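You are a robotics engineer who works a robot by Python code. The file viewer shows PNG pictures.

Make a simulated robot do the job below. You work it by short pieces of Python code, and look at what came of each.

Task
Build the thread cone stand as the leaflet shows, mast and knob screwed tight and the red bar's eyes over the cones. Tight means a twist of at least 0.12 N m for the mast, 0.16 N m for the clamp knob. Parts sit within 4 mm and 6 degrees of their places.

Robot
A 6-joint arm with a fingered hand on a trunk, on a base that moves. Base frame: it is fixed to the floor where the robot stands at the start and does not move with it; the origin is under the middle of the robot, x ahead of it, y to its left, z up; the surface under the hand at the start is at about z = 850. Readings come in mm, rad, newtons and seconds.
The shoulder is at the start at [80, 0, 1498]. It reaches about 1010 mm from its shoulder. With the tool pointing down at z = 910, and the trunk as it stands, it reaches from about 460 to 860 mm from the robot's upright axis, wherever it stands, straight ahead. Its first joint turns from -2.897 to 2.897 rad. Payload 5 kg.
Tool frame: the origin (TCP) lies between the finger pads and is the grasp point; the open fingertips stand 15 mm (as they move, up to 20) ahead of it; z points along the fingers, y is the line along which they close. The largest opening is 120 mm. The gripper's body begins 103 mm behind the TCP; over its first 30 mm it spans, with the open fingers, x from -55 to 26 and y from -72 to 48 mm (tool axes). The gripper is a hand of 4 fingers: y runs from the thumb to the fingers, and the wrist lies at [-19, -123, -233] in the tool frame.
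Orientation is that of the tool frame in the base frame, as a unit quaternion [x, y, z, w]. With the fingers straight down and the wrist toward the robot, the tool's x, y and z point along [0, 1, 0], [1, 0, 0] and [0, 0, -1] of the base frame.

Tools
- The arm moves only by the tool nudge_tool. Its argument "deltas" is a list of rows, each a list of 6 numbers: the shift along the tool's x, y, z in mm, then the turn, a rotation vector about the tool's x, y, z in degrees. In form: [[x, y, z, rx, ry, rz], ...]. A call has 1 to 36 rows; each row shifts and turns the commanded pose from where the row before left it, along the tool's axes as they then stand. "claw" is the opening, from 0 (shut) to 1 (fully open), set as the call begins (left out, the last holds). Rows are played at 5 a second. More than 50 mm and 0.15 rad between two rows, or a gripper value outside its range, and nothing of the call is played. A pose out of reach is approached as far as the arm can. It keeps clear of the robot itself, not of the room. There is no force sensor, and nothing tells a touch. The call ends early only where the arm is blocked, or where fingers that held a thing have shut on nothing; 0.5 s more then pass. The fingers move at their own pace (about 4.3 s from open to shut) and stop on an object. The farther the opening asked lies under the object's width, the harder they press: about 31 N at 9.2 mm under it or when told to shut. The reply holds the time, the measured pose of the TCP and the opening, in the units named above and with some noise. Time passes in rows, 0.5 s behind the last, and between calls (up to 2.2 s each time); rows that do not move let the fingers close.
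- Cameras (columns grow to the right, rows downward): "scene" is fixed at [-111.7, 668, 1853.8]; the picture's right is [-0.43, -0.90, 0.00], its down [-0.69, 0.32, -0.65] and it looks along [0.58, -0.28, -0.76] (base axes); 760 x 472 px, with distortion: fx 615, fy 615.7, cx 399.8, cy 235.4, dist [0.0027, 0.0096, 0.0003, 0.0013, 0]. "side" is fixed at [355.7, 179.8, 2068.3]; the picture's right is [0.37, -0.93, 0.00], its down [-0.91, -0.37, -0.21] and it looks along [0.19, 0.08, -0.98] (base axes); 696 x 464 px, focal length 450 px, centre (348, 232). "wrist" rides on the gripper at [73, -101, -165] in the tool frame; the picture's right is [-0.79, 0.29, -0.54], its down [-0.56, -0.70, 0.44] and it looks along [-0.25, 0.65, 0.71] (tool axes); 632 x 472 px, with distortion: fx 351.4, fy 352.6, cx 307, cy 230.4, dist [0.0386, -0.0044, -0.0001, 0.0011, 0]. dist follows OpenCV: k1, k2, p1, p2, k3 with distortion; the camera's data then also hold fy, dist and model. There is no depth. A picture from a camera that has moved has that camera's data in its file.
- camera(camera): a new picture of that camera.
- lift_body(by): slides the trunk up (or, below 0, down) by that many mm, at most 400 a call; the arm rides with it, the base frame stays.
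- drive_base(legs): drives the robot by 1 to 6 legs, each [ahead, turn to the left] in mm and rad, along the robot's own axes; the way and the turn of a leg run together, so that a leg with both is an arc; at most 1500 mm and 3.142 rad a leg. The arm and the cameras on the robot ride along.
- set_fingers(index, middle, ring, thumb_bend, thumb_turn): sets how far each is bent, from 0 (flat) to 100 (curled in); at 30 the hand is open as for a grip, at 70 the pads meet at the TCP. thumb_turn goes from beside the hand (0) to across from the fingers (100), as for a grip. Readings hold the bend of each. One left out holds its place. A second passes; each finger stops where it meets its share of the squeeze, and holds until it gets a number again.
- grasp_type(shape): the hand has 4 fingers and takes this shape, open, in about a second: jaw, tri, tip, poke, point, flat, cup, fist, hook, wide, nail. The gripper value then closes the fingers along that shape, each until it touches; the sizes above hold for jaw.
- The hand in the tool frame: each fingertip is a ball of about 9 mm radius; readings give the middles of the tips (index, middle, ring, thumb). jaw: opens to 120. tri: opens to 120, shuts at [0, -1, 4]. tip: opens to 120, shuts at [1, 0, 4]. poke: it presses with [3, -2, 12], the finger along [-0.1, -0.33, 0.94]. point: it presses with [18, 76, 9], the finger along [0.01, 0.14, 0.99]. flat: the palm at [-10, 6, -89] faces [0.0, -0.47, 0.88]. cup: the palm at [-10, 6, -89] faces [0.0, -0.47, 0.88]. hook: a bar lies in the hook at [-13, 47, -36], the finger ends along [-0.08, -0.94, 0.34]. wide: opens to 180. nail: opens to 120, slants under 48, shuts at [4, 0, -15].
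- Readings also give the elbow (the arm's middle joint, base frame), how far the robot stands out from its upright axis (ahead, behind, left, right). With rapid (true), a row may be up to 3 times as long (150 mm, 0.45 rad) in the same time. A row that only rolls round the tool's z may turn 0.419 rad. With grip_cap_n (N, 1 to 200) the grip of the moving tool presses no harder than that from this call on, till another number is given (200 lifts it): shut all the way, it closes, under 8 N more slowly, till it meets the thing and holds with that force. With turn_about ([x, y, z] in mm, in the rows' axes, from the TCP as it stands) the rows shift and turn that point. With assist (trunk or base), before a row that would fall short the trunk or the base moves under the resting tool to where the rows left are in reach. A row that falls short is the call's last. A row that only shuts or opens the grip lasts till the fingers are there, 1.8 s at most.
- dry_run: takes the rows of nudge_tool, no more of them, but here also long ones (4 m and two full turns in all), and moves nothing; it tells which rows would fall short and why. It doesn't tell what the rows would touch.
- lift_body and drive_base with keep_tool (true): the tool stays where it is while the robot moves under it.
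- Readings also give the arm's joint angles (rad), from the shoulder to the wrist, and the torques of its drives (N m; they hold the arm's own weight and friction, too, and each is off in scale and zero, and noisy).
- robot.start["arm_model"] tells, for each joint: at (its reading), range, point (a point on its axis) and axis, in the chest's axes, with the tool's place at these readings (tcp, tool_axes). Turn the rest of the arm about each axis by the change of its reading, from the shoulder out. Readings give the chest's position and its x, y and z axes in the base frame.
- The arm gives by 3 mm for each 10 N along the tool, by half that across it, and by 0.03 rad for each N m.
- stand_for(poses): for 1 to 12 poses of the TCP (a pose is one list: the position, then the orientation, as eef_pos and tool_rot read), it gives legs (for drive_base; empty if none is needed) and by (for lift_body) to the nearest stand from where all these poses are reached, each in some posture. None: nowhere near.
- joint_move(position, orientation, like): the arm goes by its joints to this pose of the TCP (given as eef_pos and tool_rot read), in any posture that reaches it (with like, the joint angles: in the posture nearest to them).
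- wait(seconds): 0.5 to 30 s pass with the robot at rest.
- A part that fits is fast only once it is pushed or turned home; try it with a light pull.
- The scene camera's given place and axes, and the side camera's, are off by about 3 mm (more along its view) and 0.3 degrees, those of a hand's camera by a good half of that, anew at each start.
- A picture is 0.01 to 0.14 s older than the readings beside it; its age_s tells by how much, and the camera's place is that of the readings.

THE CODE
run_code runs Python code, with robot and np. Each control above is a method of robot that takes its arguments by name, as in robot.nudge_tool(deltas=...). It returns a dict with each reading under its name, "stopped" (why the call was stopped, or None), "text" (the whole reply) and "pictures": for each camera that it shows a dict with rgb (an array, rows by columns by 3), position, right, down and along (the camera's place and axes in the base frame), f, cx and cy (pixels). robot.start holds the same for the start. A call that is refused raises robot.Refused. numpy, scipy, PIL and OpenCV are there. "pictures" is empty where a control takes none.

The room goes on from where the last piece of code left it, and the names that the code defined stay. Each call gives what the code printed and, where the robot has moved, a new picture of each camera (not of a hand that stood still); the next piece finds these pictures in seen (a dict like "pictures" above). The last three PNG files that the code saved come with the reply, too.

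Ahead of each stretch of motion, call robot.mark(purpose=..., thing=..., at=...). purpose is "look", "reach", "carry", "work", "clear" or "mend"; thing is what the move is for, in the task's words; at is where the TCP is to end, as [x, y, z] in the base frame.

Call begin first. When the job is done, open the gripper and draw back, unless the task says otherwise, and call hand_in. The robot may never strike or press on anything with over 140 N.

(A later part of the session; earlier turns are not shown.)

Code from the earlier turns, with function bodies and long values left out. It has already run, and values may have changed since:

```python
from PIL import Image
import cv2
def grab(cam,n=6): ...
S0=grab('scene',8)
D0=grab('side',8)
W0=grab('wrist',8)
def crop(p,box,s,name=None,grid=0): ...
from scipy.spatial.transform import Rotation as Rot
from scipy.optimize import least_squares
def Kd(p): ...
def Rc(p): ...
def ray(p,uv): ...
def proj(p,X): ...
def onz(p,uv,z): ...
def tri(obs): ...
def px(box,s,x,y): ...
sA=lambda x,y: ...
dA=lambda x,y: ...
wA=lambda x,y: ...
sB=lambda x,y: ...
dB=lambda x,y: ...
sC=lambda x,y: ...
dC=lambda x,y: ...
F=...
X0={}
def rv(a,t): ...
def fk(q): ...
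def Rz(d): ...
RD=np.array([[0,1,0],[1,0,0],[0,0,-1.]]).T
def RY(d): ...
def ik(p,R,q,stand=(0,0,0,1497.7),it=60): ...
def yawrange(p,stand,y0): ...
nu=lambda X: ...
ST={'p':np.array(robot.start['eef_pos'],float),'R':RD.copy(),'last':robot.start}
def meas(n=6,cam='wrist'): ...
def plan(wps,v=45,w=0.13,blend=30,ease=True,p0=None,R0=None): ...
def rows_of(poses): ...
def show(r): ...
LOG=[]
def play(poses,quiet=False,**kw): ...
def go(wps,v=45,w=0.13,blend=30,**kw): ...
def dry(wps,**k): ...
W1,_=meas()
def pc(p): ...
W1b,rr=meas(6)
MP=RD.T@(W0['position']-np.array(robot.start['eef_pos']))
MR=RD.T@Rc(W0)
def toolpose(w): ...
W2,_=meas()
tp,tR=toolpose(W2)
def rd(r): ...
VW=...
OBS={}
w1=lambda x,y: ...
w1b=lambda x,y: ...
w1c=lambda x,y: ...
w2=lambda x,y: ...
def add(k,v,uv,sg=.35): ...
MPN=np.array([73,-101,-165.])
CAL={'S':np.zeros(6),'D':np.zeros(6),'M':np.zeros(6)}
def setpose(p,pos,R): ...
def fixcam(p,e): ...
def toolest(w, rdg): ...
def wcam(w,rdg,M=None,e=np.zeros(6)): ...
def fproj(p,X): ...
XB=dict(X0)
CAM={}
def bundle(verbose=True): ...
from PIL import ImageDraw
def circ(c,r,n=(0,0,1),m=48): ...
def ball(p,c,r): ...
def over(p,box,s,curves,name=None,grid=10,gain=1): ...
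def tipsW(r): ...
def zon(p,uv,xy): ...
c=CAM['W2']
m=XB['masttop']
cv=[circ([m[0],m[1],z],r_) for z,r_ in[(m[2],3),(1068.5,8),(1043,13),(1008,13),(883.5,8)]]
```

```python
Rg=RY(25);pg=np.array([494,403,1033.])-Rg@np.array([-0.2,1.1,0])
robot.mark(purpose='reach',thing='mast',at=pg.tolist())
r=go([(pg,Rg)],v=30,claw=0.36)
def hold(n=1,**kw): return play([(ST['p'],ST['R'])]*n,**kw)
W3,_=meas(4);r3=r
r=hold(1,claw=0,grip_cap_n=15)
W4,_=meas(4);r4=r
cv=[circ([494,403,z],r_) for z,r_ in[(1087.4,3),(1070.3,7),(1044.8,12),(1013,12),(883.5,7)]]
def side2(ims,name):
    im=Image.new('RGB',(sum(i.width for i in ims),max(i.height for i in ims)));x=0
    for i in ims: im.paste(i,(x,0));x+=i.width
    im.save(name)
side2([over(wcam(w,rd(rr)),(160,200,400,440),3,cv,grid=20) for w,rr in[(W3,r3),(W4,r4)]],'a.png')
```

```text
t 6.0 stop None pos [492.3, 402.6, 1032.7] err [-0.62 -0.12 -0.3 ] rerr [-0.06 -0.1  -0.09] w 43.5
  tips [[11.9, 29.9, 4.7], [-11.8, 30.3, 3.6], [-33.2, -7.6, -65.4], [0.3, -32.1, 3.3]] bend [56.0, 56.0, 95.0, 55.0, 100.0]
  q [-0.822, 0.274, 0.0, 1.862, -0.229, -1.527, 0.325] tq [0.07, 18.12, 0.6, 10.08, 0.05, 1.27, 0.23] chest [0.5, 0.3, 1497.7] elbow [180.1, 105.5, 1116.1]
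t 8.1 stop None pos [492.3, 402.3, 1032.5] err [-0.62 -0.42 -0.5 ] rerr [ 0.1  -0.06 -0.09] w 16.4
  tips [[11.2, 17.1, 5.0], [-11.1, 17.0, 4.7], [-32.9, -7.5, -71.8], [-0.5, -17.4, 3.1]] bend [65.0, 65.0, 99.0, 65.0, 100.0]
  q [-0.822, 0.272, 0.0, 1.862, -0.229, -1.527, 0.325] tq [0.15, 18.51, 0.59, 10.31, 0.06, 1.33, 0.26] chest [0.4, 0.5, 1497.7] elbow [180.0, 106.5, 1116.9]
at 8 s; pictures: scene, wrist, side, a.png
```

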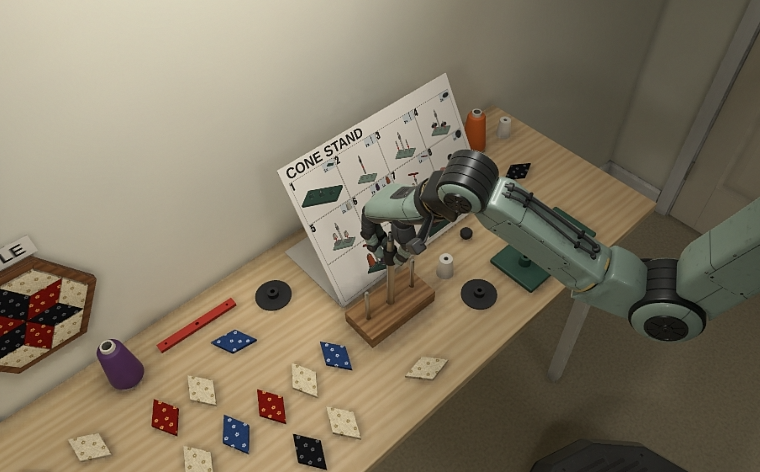

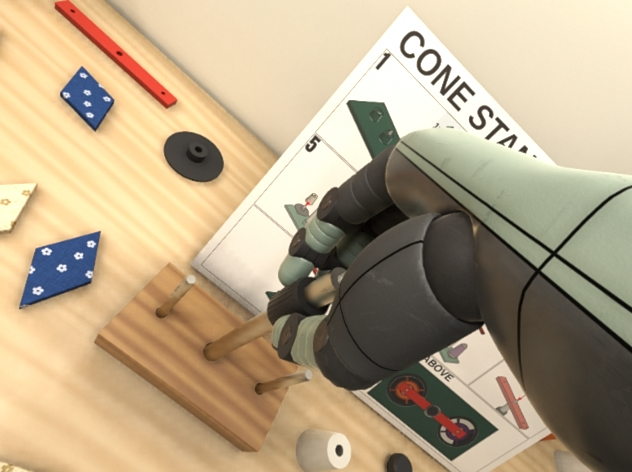

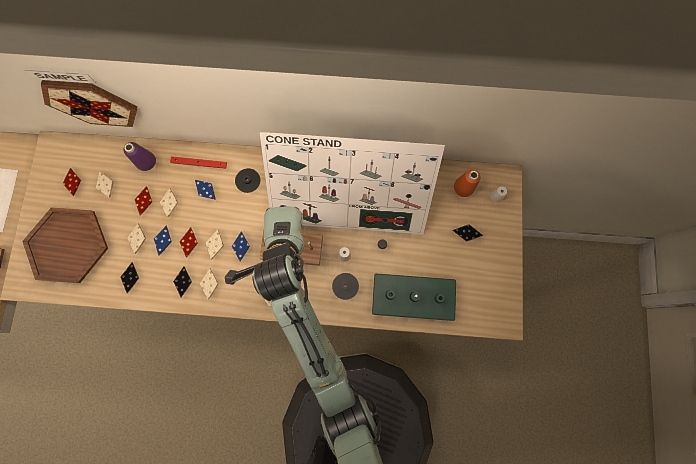

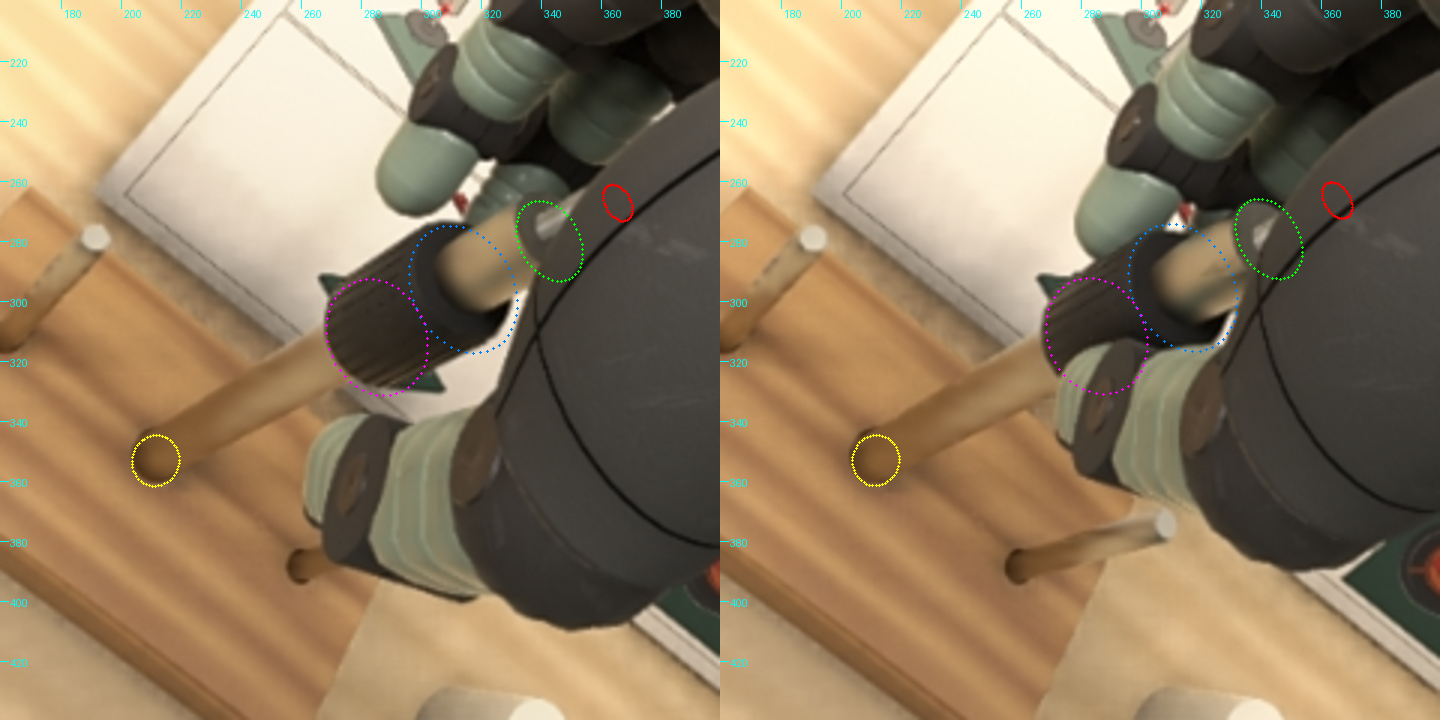

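```python
robot.mark(purpose='carry',thing='mast',at=[497,49,1062])
def lift(by,**k):
    r=robot.lift_body(by=by,**k)
    if not k.get('keep_tool'): ST['p']=ST['p']+[0,0,by]
    ST['last']=r;show(r);return r
r5=lift(60)
W5,_=meas(4);S5=grab('scene',4)
cv=[circ([494,403,z+60],r_) for z,r_ in[(1087.4,3),(1070.3,7),(1044.8,12),(1013,12),(860,7)]]
side2([over(wcam(W5,rd(r5)),(160,250,330,420),5,cv,grid=20),over(fixcam(S5,CAL['S']),(345,195,440,320),7,cv,grid=20)],'a.png')
dry([([460,320,1093],RY(35)),([497,49,1085],RY(70))])
```

```text
t 9.4 stop None pos [492.6, 402.9, 1091.8] err [-0.32  0.18 -1.2 ] rerr [ 0.06  0.1  -0.09] w 16.0
  tips [[11.2, 17.1, 5.0], [-11.6, 16.3, 3.5], [-33.4, -5.3, -77.5], [-0.2, -16.7, 2.8]] bend [65.0, 66.0, 100.0, 65.0, 100.0]
  q [-0.822, 0.272, 0.0, 1.862, -0.229, -1.525, 0.325] tq [-0.27, 19.05, 0.59, 10.8, -0.02, 1.47, 0.26] chest [0.6, 1.0, 1557.5] elbow [178.0, 106.8, 1177.7]
every row is in reach
fingertips at the last pose, as now bent (base frame): [[492.0, 69.0, 1079.0], [513.0, 60.0, 1080.0], [526.0, 33.0, 1162.0], [491.0, 33.0, 1081.0]]
at 9 s; pictures: scene, wrist, side, a.png
```

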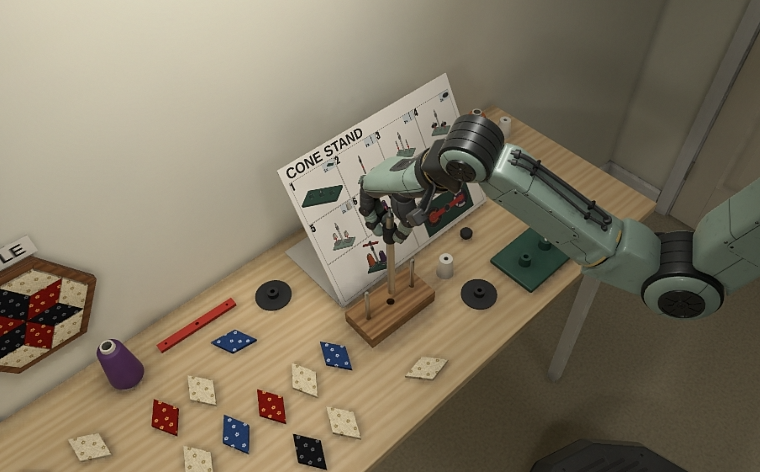

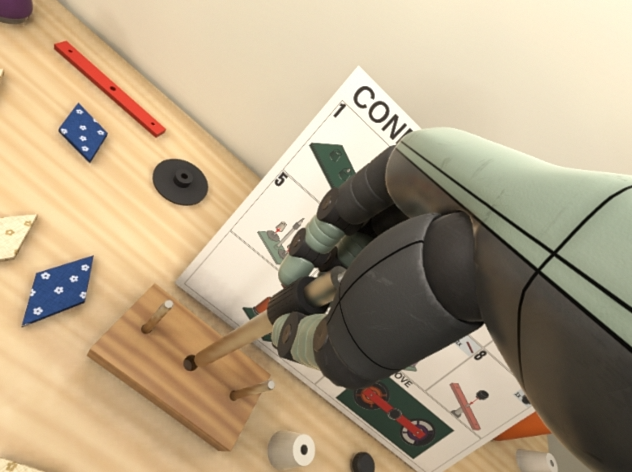

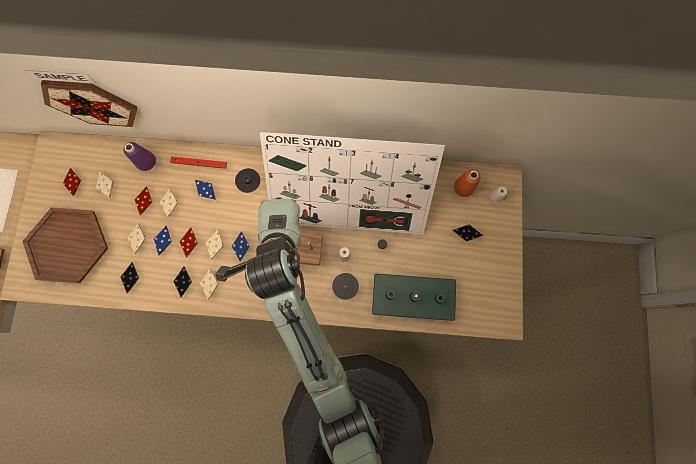

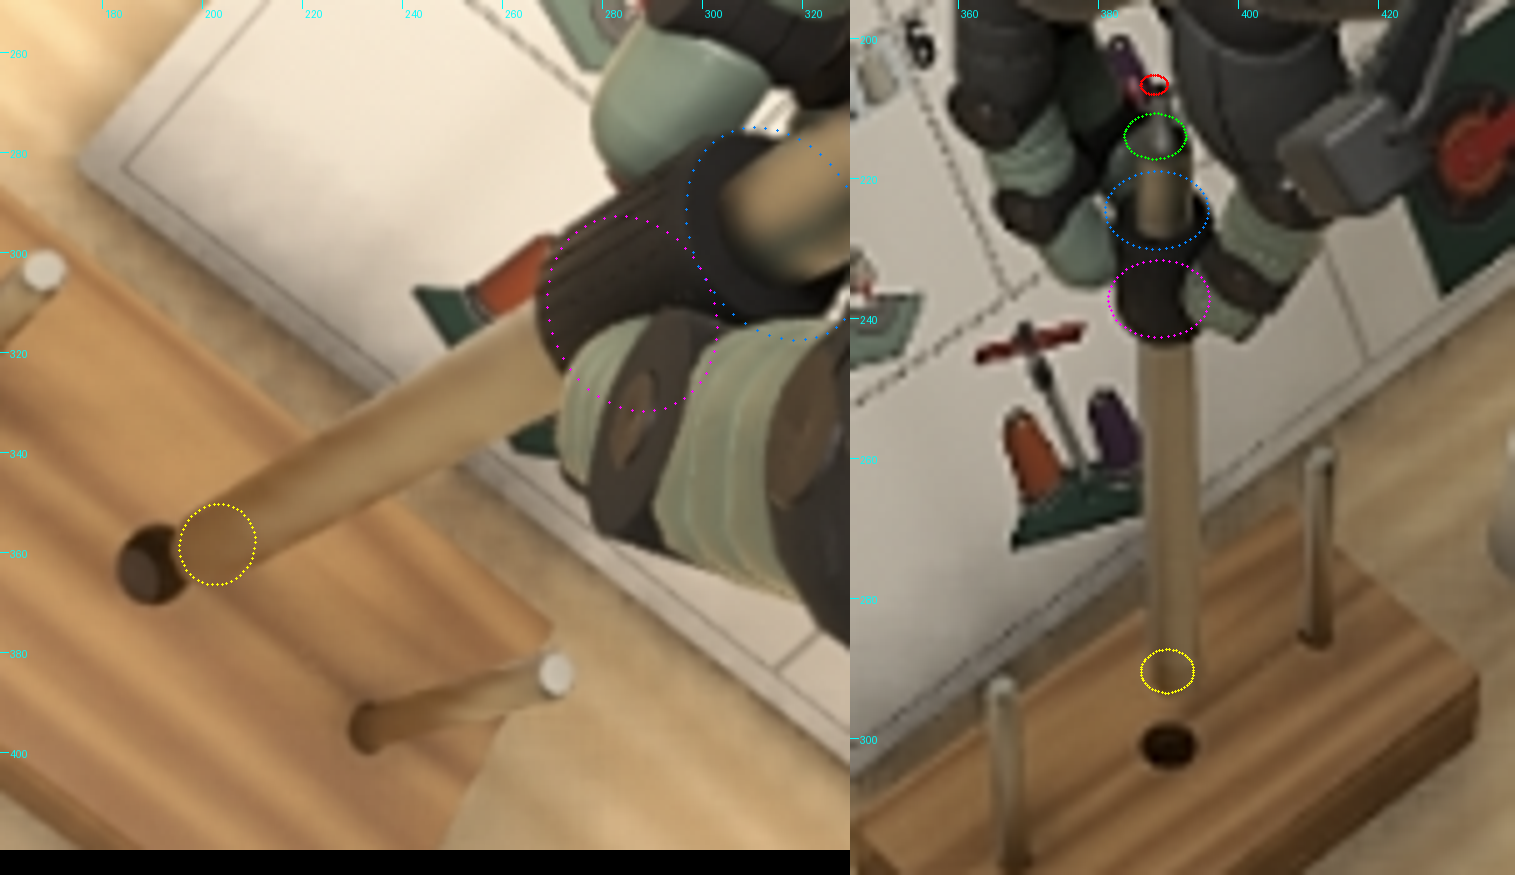

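```python
r6=go([([462,330,1093],RY(33)),([496.7,48.3,1083],RY(70))],v=40)
W6,_=meas(6);S6=grab('scene',6);D6=grab('side',6)
side2([crop(W6,(120,290,290,460),5,None,10),crop(S6,(505,160,600,285),7,None,10)],'a.png')
crop(W6,(0,0,440,472),3,'b.png',20)
crop(W5,(0,0,440,472),3,'c.png',20)
```

```text
t 11.9 stop None pos [497.3, 45.4, 1084.2] err [ 0.6 -2.9  1.2] rerr [ 0.21 -0.15  0.08] w 15.7
  tips [[11.2, 17.1, 5.0], [-11.6, 16.3, 3.5], [-33.4, -5.3, -77.5], [-0.2, -16.7, 2.8]] bend [65.0, 66.0, 100.0, 65.0, 100.0]
  q [0.192, 0.14, 0.0, 2.019, 0.695, -1.941, -1.082] tq [-0.35, 14.77, 0.64, 9.27, 1.49, 0.56, 0.33] chest [0.6, 0.9, 1557.5] elbow [171.8, -17.5, 1161.6]
at 12 s; pictures: scene, wrist, side, a.png, b.png, c.png
```

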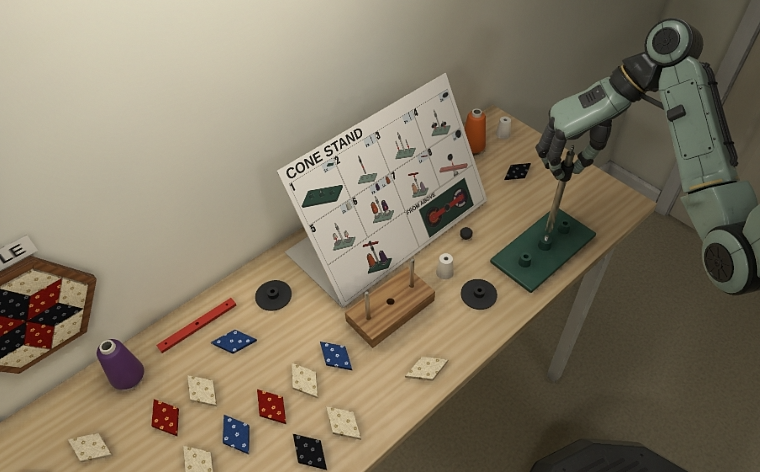

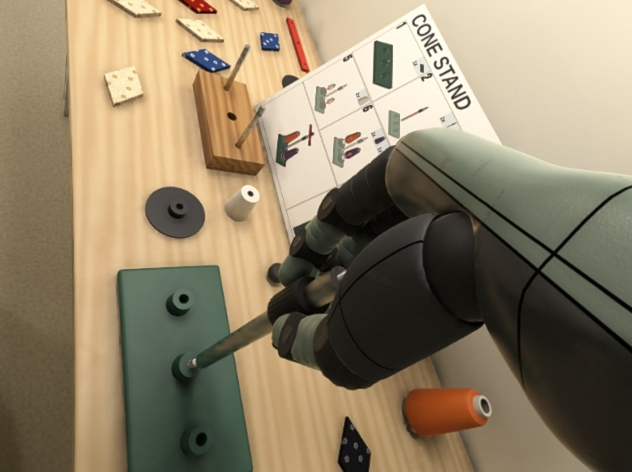

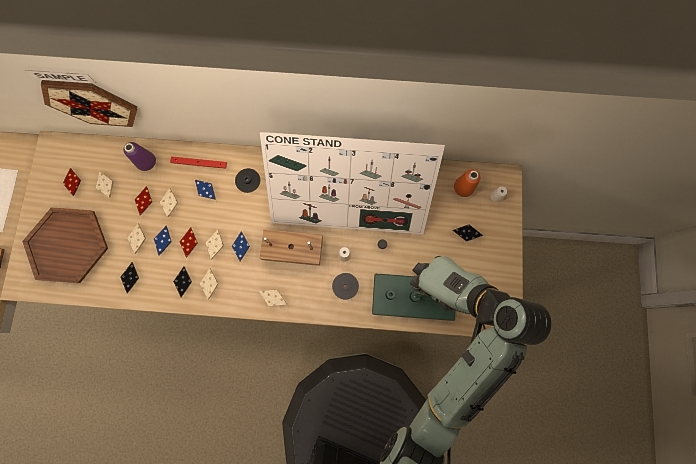

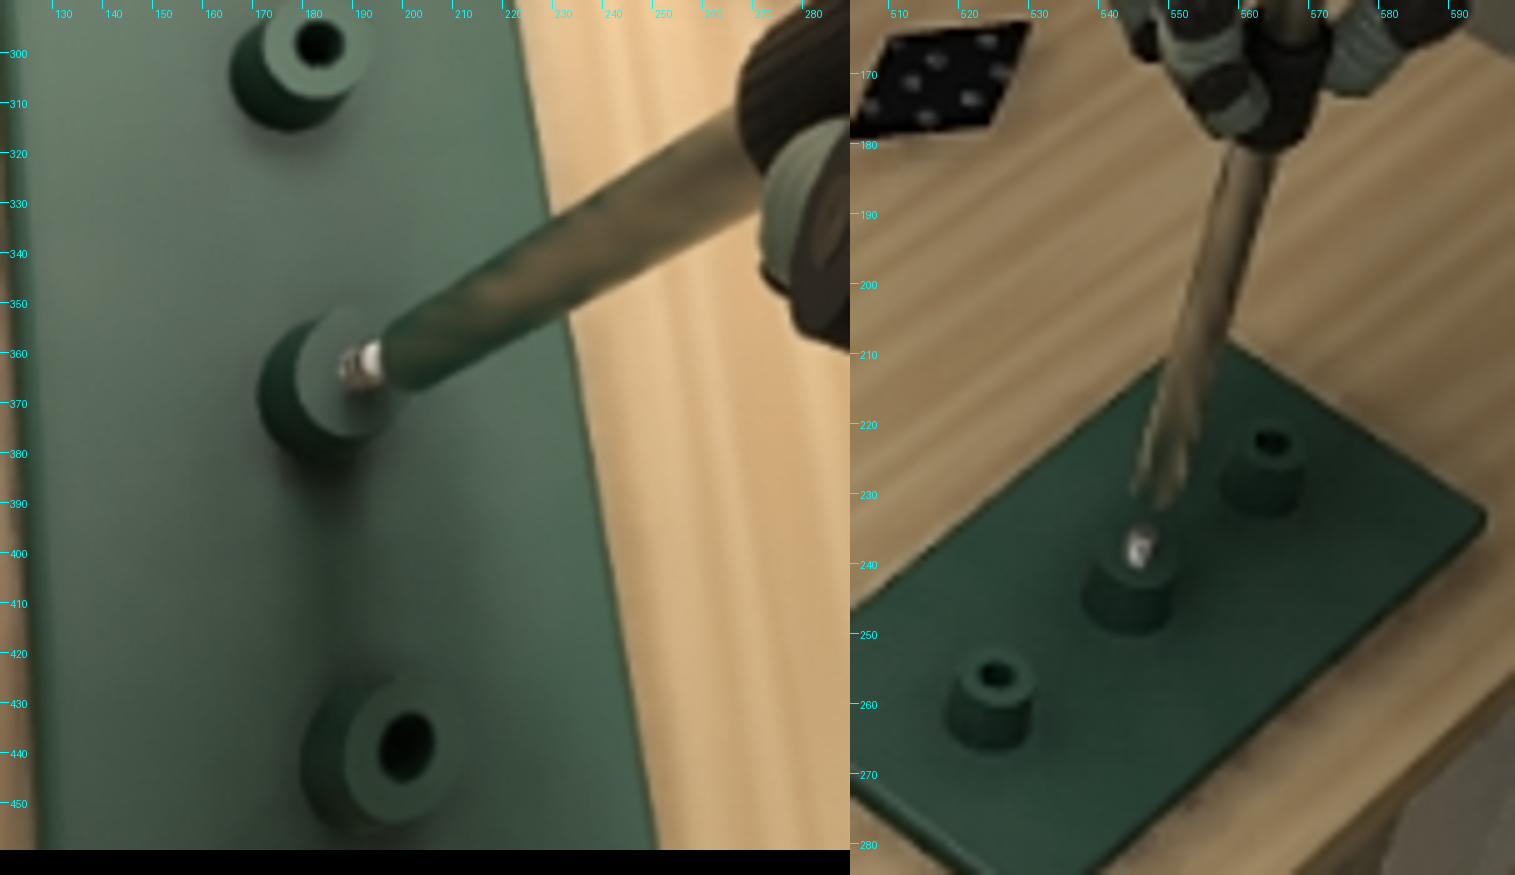

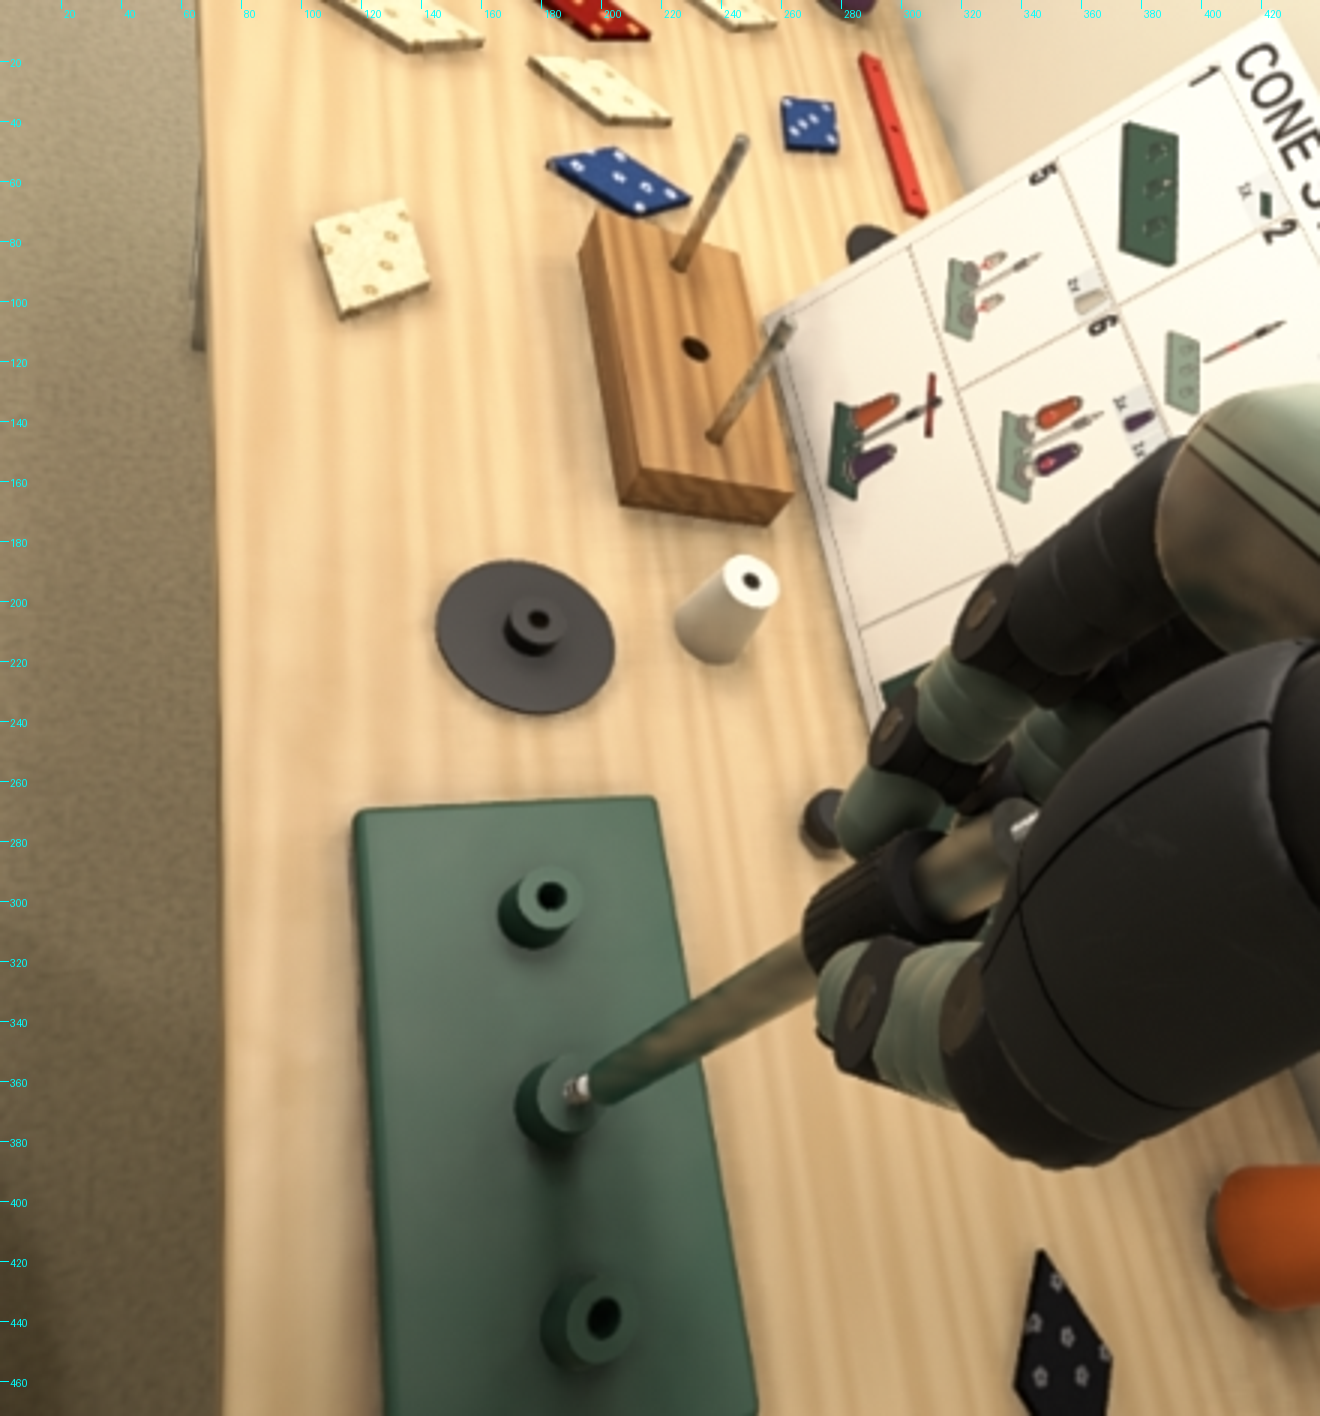

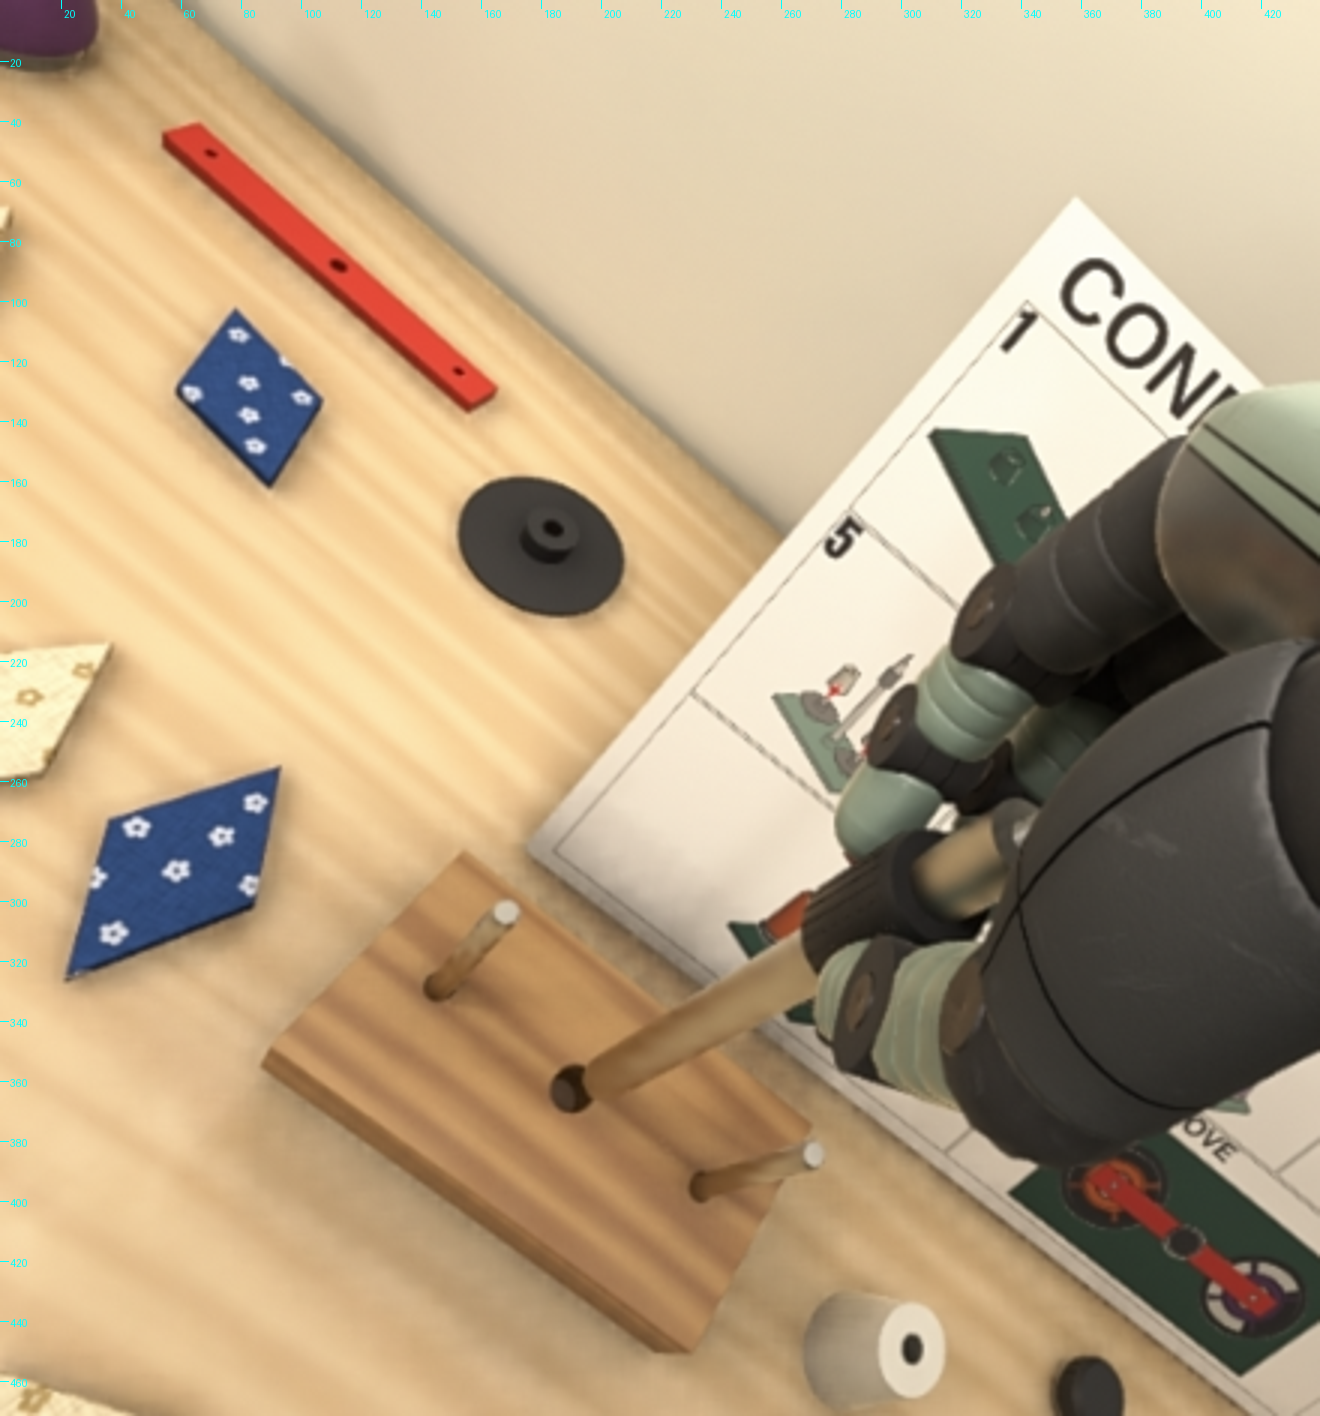

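```python
VW['W5']=(W5,rd(r5));VW['W6']=(W6,rd(r6))
w6=lambda x,y:px((120,290),5,x,y)
add('sockL','W6',w6(319,44));add('sockR','W6',w6(406,747));add('stud','W6',w6(377,359),.7)
for k,xy,sg in[('discA',(539,619),.35),('adA',(751,580),.35),('mastb',(696,349),.4),('spinL',(742,140),.6),('spinR',(787,324),.7),('barc',(895,128),.5),('blc',(811,119),.5),('r3',(641,466),.9),('r4',(598,211),.9),('r1',(738,252),.9),('k1',(1040,1248),.9),('leafBL',(764,318),.9)]: add(k,'W6',w2(*xy),sg)
for k,xy,sg in[('discB',(553,528),.35),('adA',(912,1349),.35),('mastb',(572,1088),.4),('spinL',(505,912),.35),('spinR',(813,1155),.35),('barc',(339,265),.35),('barL',(211,153),.35),('barR',(459,371),.35),('blc',(249,383),.4),('r4',(267,1046),.9),('r1',(462,850),.9),('leafTL',(1076,196),.9),('leafBL',(527,845),.9)]: add(k,'W5',w2(*xy),sg)
add('fl1','W5',w2(176,871));add('fl1','W6',w2(619,176));add('fl2','W5',w2(222,836));add('fl2','W6',w2(646,187))
bundle()
cw=CAM['W6'];cs=fixcam(S6,CAL['S'])
p,R=rd(r6)
cv=[circ(p+R@[0,0.5,z],r_,R[:,2]) for z,r_ in[(174,7),(100,7),(21,12)]]+[circ(XB['stud'],3.5),circ((XB['sockL']+XB['sockR'])/2,12.5)]
side2([over(cw,(160,290,290,390),7,cv,gain=1.5),over(cs,(525,170,585,260),9,cv,gain=1.5)],'a.png')
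```

```text
cost 34.30132412893231 168
{'S': array([-0.62,  1.98,  3.34,  0.05, -0.17, -0.19]), 'D': array([-0.29,  0.46,  0.59,  0.04, -0.04,  0.07]), 'M': array([-1.38,  0.89,  1.31, -0.09, -0.14, -0.01])} [0.8  0.74 1.46 0.1  0.1  0.08]
W0 [ 0.38 -0.24  0.01 -0.04 -0.05 -0.01]
W1 [-0.55  0.31 -0.14  0.04  0.07 -0.05]
W2 [ 0.28  0.52  0.46 -0.   -0.04  0.07]
W5 [-0.12 -1.28 -0.44 -0.08  0.03  0.  ]
W6 [-0.02  0.13  0.03  0.06  0.01 -0.  ]
sockL [478.27 110.78 883.98] [0.63 0.7  1.9 ] [('S', 0.2), ('D', 0.1), ('W1', 0.2), ('W6', 0.2)]
sockR [518.24 -12.86 883.5 ] [0.63 0.6  1.94] [('S', 0.2), ('D', 0.2), ('W0', 0.2), ('W1', 0.3), ('W6', 0.2)]
stud [498.56  48.92 893.53] [0.67 0.69 2.35] [('S', 0.5), ('D', 0.4), ('W1', 0.1), ('W6', 0.2)]
masttop [ 496.01  403.84 1086.36] [1.83 0.94 2.73] [('S', 0.3), ('D', 1.2), ('W2', 0.0)]
spinL [481.48 456.45 963.01] [0.78 0.85 1.89] [('S', 0.3), ('D', 0.2), ('W2', 0.3), ('W6', 0.5), ('W5', 0.5)]
spinR [512.51 350.92 963.08] [0.76 0.77 1.84] [('S', 0.1), ('D', 0.3), ('W2', 0.2), ('W6', 0.6), ('W5', 0.2)]
spinLb [481.48 456.75 881.94] [1.21 1.21 3.78] [('S', 0.4), ('D', 0.1), ('W2', 0.1)]
spinRb [512.77 351.2  881.45] [1.8  1.01 4.86] [('S', 0.2), ('D', 0.2), ('W2', 0.1)]
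mastb [496.62 404.16 882.88] [0.79 0.87 1.96] [('S', 0.5), ('D', 0.3), ('W2', 1.0), ('W6', 0.5), ('W5', 0.2)]
adA [534.   264.9  896.77] [0.68 0.76 1.78] [('S', 0.0), ('D', 0.2), ('W2', 0.4), ('W6', 0.1), ('W5', 0.2)]
discA [455.87 230.21 867.96] [0.72 0.84 1.89] [('S', 0.1), ('D', 0.2), ('W6', 0.1)]
knob [598.05 179.94 867.17] [0.82 0.77 1.99] [('S', 0.1), ('D', 0.2), ('W1', 0.2), ('W2', 0.8)]
b1 [516.35 169.08 858.9 ] [2.59 2.16 5.23] [('S', 0.3), ('D', 0.3)]
b2 [583.02 -37.94 860.22] [1.29 1.06 3.9 ] [('S', 0.3), ('D', 0.1), ('W0', 0.2)]
b3 [480.05 -69.93 863.43] [2.42 2.84 5.29] [('S', 0.2), ('D', 0.2)]
b4 [413.47 137.33 863.26] [2.2  2.21 5.04] [('S', 0.2), ('D', 0.3)]
r1 [511.94 491.64 882.74] [1.1  1.16 2.6 ] [('S', 1.2), ('D', 0.2), ('W2', 0.7), ('W6', 0.4), ('W5', 0.2)]
r3 [480.64 316.31 882.56] [0.89 0.97 2.28] [('S', 0.4), ('D', 0.8), ('W2', 0.4), ('W6', 0.5)]
r4 [436.26 469.29 880.7 ] [0.85 1.06 2.44] [('S', 0.4), ('D', 0.5), ('W2', 0.3), ('W6', 1.0), ('W5', 0.9)]
discB [627.38 598.42 869.03] [1.28 1.18 2.37] [('S', 0.2), ('D', 0.5), ('W2', 0.1), ('W5', 0.1)]
barc [624.31 750.42 859.94] [1.28 1.46 2.33] [('S', 0.0), ('D', 0.1), ('W2', 0.1), ('W6', 0.1), ('W5', 0.0)]
barL [606.21 812.78 859.72] [1.37 1.62 2.45] [('S', 0.1), ('D', 0.2), ('W5', 0.1)]
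barR [642.21 688.   860.22] [1.32 1.36 2.37] [('S', 0.0), ('D', 0.2), ('W2', 0.1), ('W5', 0.1)]
purple [569.42 888.05 962.6 ] [1.73 1.75 2.74] [('S', 0.1), ('D', 0.2)]
orange [836.36  26.37 964.07] [1.43 0.85 2.17] [('S', 0.1), ('D', 0.1), ('W0', 0.1)]
adB [850.69 -68.16 897.32] [1.75 1.01 2.63] [('S', 0.0), ('D', 0.0), ('W0', 0.0)]
k1 [710.66  15.35 853.33] [1.82 0.88 3.17] [('S', 0.1), ('D', 0.3), ('W0', 0.2), ('W1', 0.3), ('W6', 0.3)]
k2 [726.1  -67.76 858.69] [2.35 1.44 4.03] [('S', 0.3), ('D', 0.2), ('W0', 0.4), ('W1', 0.7)]
k3 [743.04 -22.04 857.46] [2.31 1.21 3.8 ] [('S', 0.3), ('D', 0.4), ('W0', 0.1), ('W1', 0.4)]
k4 [695.55 -31.41 852.17] [2.   1.19 3.82] [('S', 0.5), ('D', 0.1), ('W0', 0.2), ('W1', 0.5)]
bl1 [574.07 737.29 856.25] [3.09 2.07 5.34] [('S', 0.2), ('D', 0.3)]
bl2 [543.63 658.05 854.62] [2.91 1.87 5.27] [('S', 0.1), ('D', 0.2)]
blc [559.34 701.58 858.77] [1.17 1.35 2.32] [('S', 0.1), ('D', 0.2), ('W6', 0.8), ('W5', 0.1)]
tcorner [ 963.74 -106.38  852.51] [4.14 2.02 4.78] [('S', 0.5), ('D', 0.3), ('W0', 0.4)]
leafTL [ 683.91  531.52 1116.69] [2.17 1.26 2.11] [('S', 0.2), ('D', 0.3), ('W5', 0.2)]
leafTR [ 811.63  131.69 1116.22] [2.38 1.09 2.14] [('S', 0.3), ('D', 0.4), ('W1', 0.3)]
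leafBR [669.74  85.32 853.94] [1.08 0.91 2.27] [('S', 0.5), ('D', 0.7), ('W0', 0.5), ('W1', 0.2), ('W2', 0.3)]
leafBL [541.22 485.4  856.67] [1.22 1.2  2.68] [('S', 0.3), ('D', 0.6), ('W2', 0.6), ('W6', 0.2), ('W5', 1.1)]
fl1 [445.9  534.62 860.07] [0.86 1.09 2.21] [('W5', 0.1), ('W6', 0.1)]
fl2 [461.53 538.82 859.42] [0.88 1.1  2.22] [('W5', 0.0), ('W6', 0.1)]
at 12 s; pictures: a.png
```

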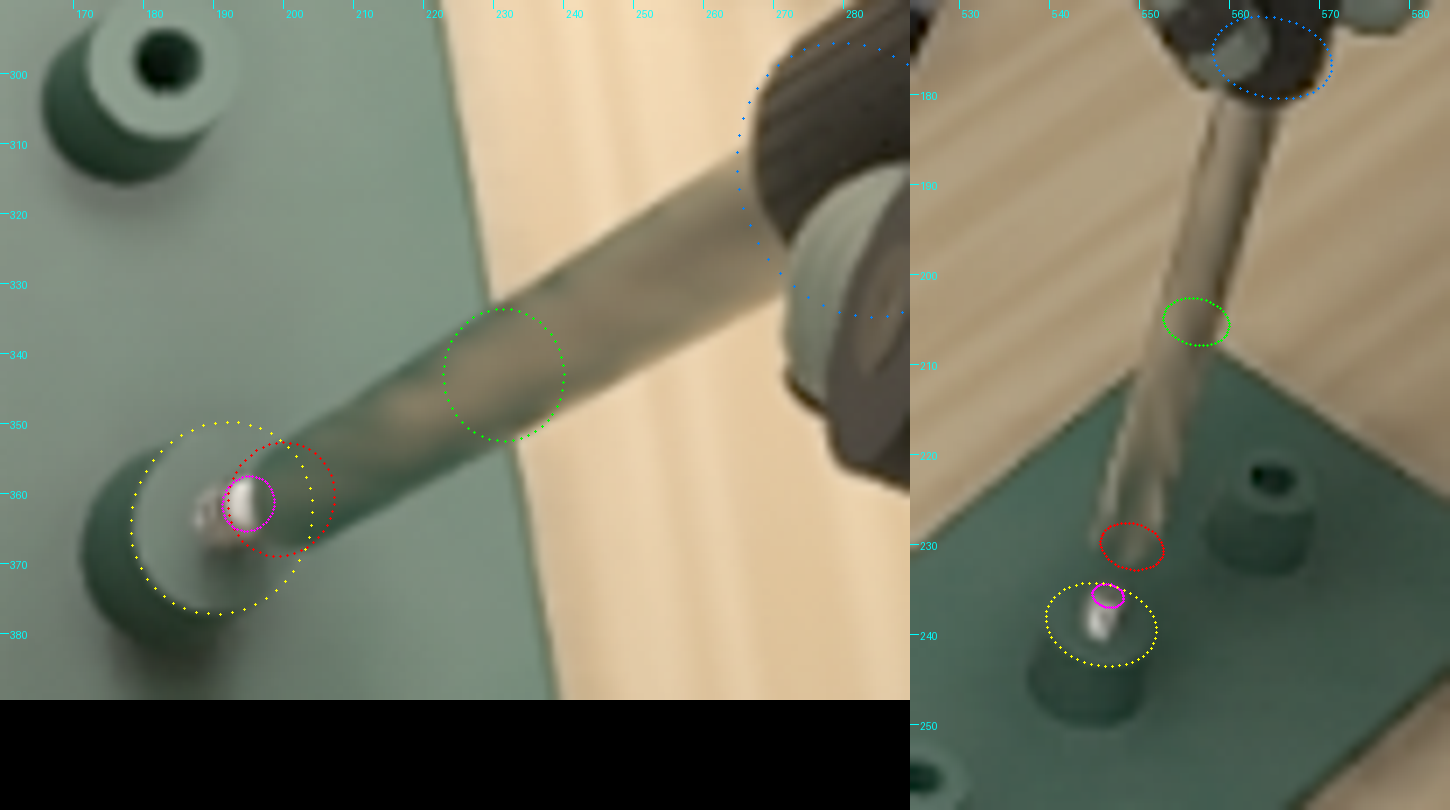

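```python
for k,w,rr in[(0,W0,robot.start),(1,W1,LOG[0][2]),(2,W2,LOG[1][2]),(3,W3,r3),(4,W4,r4),(5,W5,r5),(6,W6,r6)]:
    pp,RR=rd(rr);print(k,RR.T@(w['position']-pp),np.degrees(Rot.from_matrix(RR.T@Rc(w)@MR.T).as_rotvec()),'world diff',w['position']-pp-RR@MPN)
pc(seen['wrist']);pc(W6)
def toolest(w,rdg):
    Rw=Rc(w)@MR.T
    return w['position']-Rw@MPN,Rw
bundle(['sockL','sockR','stud','spinL','spinR','mastb'])
```

```text
0 [  71.23 -100.53 -162.76] [-0.08 -0.08  0.  ] world diff [ 0.47 -1.77 -2.25]
1 [  72.19 -100.68 -164.22] [-0.16  0.14  0.04] world diff [ 0.42 -0.77 -0.77]
2 [  71.86 -100.15 -164.58] [ 0.03 -0.   -0.08] world diff [ 1.21 -0.74 -0.42]
3 [  69.33  -98.92 -165.42] [ 0.03  0.11 -0.14] world diff [ 3.43 -2.45  0.43]
4 [  69.75  -98.73 -165.39] [ 0.05 -0.01 -0.13] world diff [ 3.43 -1.99  0.39]
5 [  71.88 -100.01 -164.47] [-0.09 -0.1  -0.12] world diff [ 1.37 -0.59 -0.53]
6 [  71.81 -100.82 -163.43] [ 0.07 -0.09  0.01] world diff [ 1.19 -0.23 -1.57]
[ 395.   -25.5 1247.1] [0.8387, 0.0001, 0.5446, 0.2878, -0.849, -0.4431, 0.4623, 0.5284, -0.7121] 0.118
[ 395.   -25.5 1247.1] [0.8387, 0.0001, 0.5446, 0.2878, -0.849, -0.4431, 0.4623, 0.5284, -0.7121] 0.118
cost 36.87798525711319 168
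{'S': array([-0.54,  1.83,  3.46,  0.14, -0.19, -0.25]), 'D': array([-0.25, -0.11,  0.96,  0.07, -0.07,  0.01]), 'M': array([-0.85,  0.46,  1.55, -0.14, -0.07,  0.06])} [0.78 0.75 1.51 0.1  0.09 0.08]
W0 [ 0.42  0.11  0.09  0.02 -0.07 -0.02]
W1 [-0.55 -0.13 -0.21 -0.03  0.08 -0.03]
W2 [ 0.58  0.66  0.36 -0.   -0.06  0.05]
W5 [-0.42 -1.1  -0.7  -0.07  0.07 -0.02]
W6 [ 0.01  0.12  0.22  0.12 -0.    0.01]
sockL [479.16 110.78 881.77] [0.65 0.7  1.94] [('S', 0.1), ('D', 0.1), ('W1', 0.1), ('W6', 0.2)]
sockR [519.19 -13.34 880.89] [0.65 0.6  1.98] [('S', 0.3), ('D', 0.2), ('W0', 0.2), ('W1', 0.2), ('W6', 0.2)]
stud [499.44  48.74 891.12] [0.68 0.69 2.38] [('S', 0.4), ('D', 0.4), ('W1', 0.1), ('W6', 0.1)]
spinL [482.75 456.75 961.58] [0.81 0.86 1.93] [('S', 0.3), ('D', 0.3), ('W2', 0.3), ('W6', 0.5), ('W5', 0.4)]
spinR [513.78 350.92 961.55] [0.78 0.77 1.89] [('S', 0.1), ('D', 0.4), ('W2', 0.2), ('W6', 0.7), ('W5', 0.3)]
mastb [497.93 404.4  881.27] [0.82 0.87 2.01] [('S', 0.5), ('D', 0.3), ('W2', 1.1), ('W6', 0.4), ('W5', 0.2)]
at 12 s; pictures: none, as the robot has not moved
```

```python
def toolest(w,rdg):
    Rw=Rc(w)@MR.T
    return rdg[0],Rot.from_matrix([Rw,rdg[1]]).mean().as_matrix()
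def gray(p): return cv2.cvtColor(p['rgb'],cv2.COLOR_RGB2GRAY).astype(np.float32)
def shift(a,b,box,mode=cv2.MOTION_TRANSLATION):
    A=gray(a)[box[1]:box[3],box[0]:box[2]];B=gray(b)[box[1]:box[3],box[0]:box[2]]
    cc,M=cv2.findTransformECC(A,B,np.eye(2,3,dtype=np.float32),mode,(3,100,1e-6),None,3)
    return round(cc,3),M[:,2],round(float(np.degrees(np.arctan2(M[1,0],M[0,0]))),2)
print('rack',shift(S0,S6,(340,310,420,350)),shift(D0,D6,(255,252,326,270)))
print('spL',shift(S0,S6,(358,286,376,325)),'spR',shift(S0,S6,(404,254,420,292)))
print('blue',shift(S0,S6,(310,335,360,375)),shift(D0,D6,(225,228,255,265)))
print('base',shift(S0,S6,(485,250,560,295)))
from scipy.ndimage import map_coordinates,gaussian_filter
def edges(p,uv,nrm,rng=2.5,sig=.6):
    I=gaussian_filter(np.sqrt(np.asarray(p.get('f32',p['rgb']),float)+5),(sig,sig,0))
    t=np.arange(-rng-.5,rng+.51,.1);out=[];st=[]
    for a,n in zip(uv,nrm):
        q=a+np.outer(t,n);pr=np.array([map_coordinates(I[:,:,c],[q[:,1],q[:,0]],order=1) for c in range(3)]).T
        g=np.linalg.norm(pr[10:]-pr[:-10],axis=1);g=gaussian_filter(g,2);i=g.argmax()
        out.append(a+t[i+5]*n);st.append(g[i] if 0<i<len(g)-1 else 0)
    return np.array(out),np.array(st)
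def sil(p,A,B,r,m=20):
    A=np.array(A,float);B=np.array(B,float);s=np.cross(B-A,A-p['position']);s/=np.linalg.norm(s)
    X=A+np.outer(np.linspace(0,1,m),B-A);uv=[];nr=[]
    for sg in(1,-1):
        u=fproj(p,X+sg*r*s);d=u[-1]-u[0];n=np.array([-d[1],d[0]])/np.linalg.norm(d);uv.append(u);nr.append(np.tile(n,(m,1)))
    return np.vstack(uv),np.vstack(nr)
def rays(p,uv):
    K,d=Kd(p);x=cv2.undistortPoints(np.array(uv,float)[:,None,:],K,d)[:,0];v=np.c_[x,np.ones(len(x))]@Rc(p).T
    return v/np.linalg.norm(v,axis=1)[:,None]
def lateral(p,A,B,r,m=12,rng=2.5):
    """offsets (mm) of the two outline edges from the line A-B, along s"""
    A=np.array(A,float);B=np.array(B,float)
    uv,nr=sil(p,A,B,r,m);e,st=edges(p,uv,nr,rng);v=rays(p,e);a=(B-A)/np.linalg.norm(B-A)
    n=np.cross(a,v);n/=np.linalg.norm(n,axis=1)[:,None];d=n@(p['position']-A)
    s=np.cross(a,A-p['position']);s/=np.linalg.norm(s);d[st==0]=np.nan
    return s,d[:m],d[m:]
OBS['mastb']=[o for o in OBS['mastb'] if o[0] in('W5','W6')]
bundle(['sockL','sockR','stud','spinL','spinR','mastb'])
cw=CAM['W6'];cs=fixcam(S6,CAL['S']);p,R=rd(r6)
for c,off in[(cw,0),(cs,np.array([1.5,1.5,0]))]:
    s,a,b=lateral(c,p+R@[0,.5,45]+off,p+R@[0,.5,170]+off,7)
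    print(s,'\n',a,'\n',b,'\n',(a+b)/2)
```

```text
rack (0.994, array([-0.06,  0.03], dtype=float32), 0.0) (0.991, array([-0.03,  0.06], dtype=float32), 0.0)
spL (0.912, array([-0.2 ,  0.01], dtype=float32), 0.0) spR (0.953, array([ 0.14, -0.  ], dtype=float32), 0.0)
blue (1.0, array([ 0.  , -0.01], dtype=float32), 0.0) (1.0, array([-0.01, -0.  ], dtype=float32), 0.0)
base (0.999, array([0.01, 0.03], dtype=float32), 0.0)
cost 32.63219328612793 162
{'S': array([-0.68,  1.96,  3.37,  0.06, -0.17, -0.19]), 'D': array([-0.3 ,  0.45,  0.6 ,  0.04, -0.04,  0.07]), 'M': array([-1.38,  0.88,  1.32, -0.1 , -0.14, -0.01])} [0.8  0.75 1.46 0.1  0.1  0.08]
W0 [ 0.38 -0.24  0.01 -0.04 -0.05 -0.01]
W1 [-0.55  0.31 -0.15  0.04  0.07 -0.05]
W2 [ 0.25  0.51  0.48 -0.   -0.03  0.07]
W5 [-0.1  -1.23 -0.46 -0.08  0.02  0.01]
W6 [-0.02  0.13  0.03  0.06  0.01 -0.  ]
sockL [478.27 110.77 883.99] [0.63 0.7  1.9 ] [('S', 0.2), ('D', 0.1), ('W1', 0.2), ('W6', 0.2)]
sockR [518.24 -12.86 883.5 ] [0.63 0.6  1.94] [('S', 0.2), ('D', 0.2), ('W0', 0.2), ('W1', 0.3), ('W6', 0.2)]
stud [498.55  48.91 893.55] [0.67 0.69 2.36] [('S', 0.5), ('D', 0.4), ('W1', 0.1), ('W6', 0.2)]
spinL [481.48 456.45 962.99] [0.78 0.85 1.89] [('S', 0.3), ('D', 0.2), ('W2', 0.3), ('W6', 0.5), ('W5', 0.5)]
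spinR [512.53 350.92 963.03] [0.76 0.76 1.84] [('S', 0.1), ('D', 0.3), ('W2', 0.2), ('W6', 0.6), ('W5', 0.2)]
mastb [496.88 404.33 882.92] [0.8  0.89 1.97] [('W6', 0.3), ('W5', 0.2)]
[ 0.57 -0.82 -0.  ] 
 [6.16 6.2  6.1  6.22 6.26 6.54 6.68 6.75 6.58 6.91 7.07 7.25] 
 [-7.32 -7.12 -7.13 -7.06 -6.99 -6.84 -6.91 -6.58 -6.41 -6.22 -6.46 -6.18] 
 [-0.58 -0.46 -0.51 -0.42 -0.36 -0.15 -0.11  0.08  0.09  0.34  0.31  0.54]
[-0.72 -0.7  -0.  ] 
 [6.82 7.   7.18 6.63 6.63 6.81  nan  nan 5.46 7.58 6.22 7.59] 
 [ -6.63  -7.    -6.26  -7.    -7.    -7.    -6.62 -10.85  -7.19  -7.98  -4.05  -3.84] 
 [ 0.09  0.    0.46 -0.19 -0.19 -0.09   nan   nan -0.87 -0.2   1.08  1.88]
at 12 s; pictures: none, as the robot has not moved
```

```python
r7=go([([495.7,47.3,1072],RY(70))],v=6)
W7,_=meas(6);S7=grab('scene',8)
cw=wcam(W7,rd(r7));cs=fixcam(S7,CAL['S']);p,R=rd(r7)
for c,off in[(cw,0),(cs,np.array([1.5,1.5,0]))]:
    s,a,b=lateral(c,p+R@[0,.5,45]+off,p+R@[0,.5,170]+off,7)
    print(s,(a+b)/2)
print(p+R@[0,.5,174])
C=(XB['sockL']+XB['sockR'])/2;print(C)
cv=[circ([C[0],C[1],p[2]-z],r_) for z,r_ in[(174,6.7),(130,6.7),(21,12)]]+[circ(XB['sockL'],4.8),circ(C,12.5)]
side2([over(cw,(160,290,290,390),7,cv,gain=1.5),over(cs,(525,170,585,260),9,cv,gain=1.5)],'a.png')
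side2([over(cw,(175,335,235,385),14,cv,gain=1.5),over(cs,(530,215,565,255),18,cv,gain=1.5)],'b.png')
```

```text
t 12.8 stop None pos [496.0, 45.9, 1072.2] err [ 0.3 -1.4  0.2] rerr [-0.02 -0.11 -0.04] w 15.7
  tips [[11.2, 17.1, 5.0], [-11.6, 16.3, 3.5], [-33.4, -5.3, -77.5], [-0.2, -16.7, 2.8]] bend [65.0, 66.0, 100.0, 65.0, 100.0]
  q [0.19, 0.126, 0.0, 1.998, 0.684, -1.915, -1.105] tq [0.44, 14.67, 0.58, 9.17, 1.56, 0.68, 0.26] chest [0.6, 1.0, 1557.5] elbow [170.0, -16.1, 1156.7]
[ 0.57 -0.82  0.  ] [-0.45 -0.33 -0.37 -0.28 -0.07  0.04  0.12  0.24  0.25  0.42  0.52  0.76]
[-0.71 -0.7  -0.  ] [ nan 0.46 0.65 0.85 1.23  nan  nan 0.1  0.39 2.06 1.88 3.28]
[496.51  46.31 898.2 ]
[498.26  48.95 883.75]
at 13 s; pictures: scene, wrist, side, a.png, b.png
```

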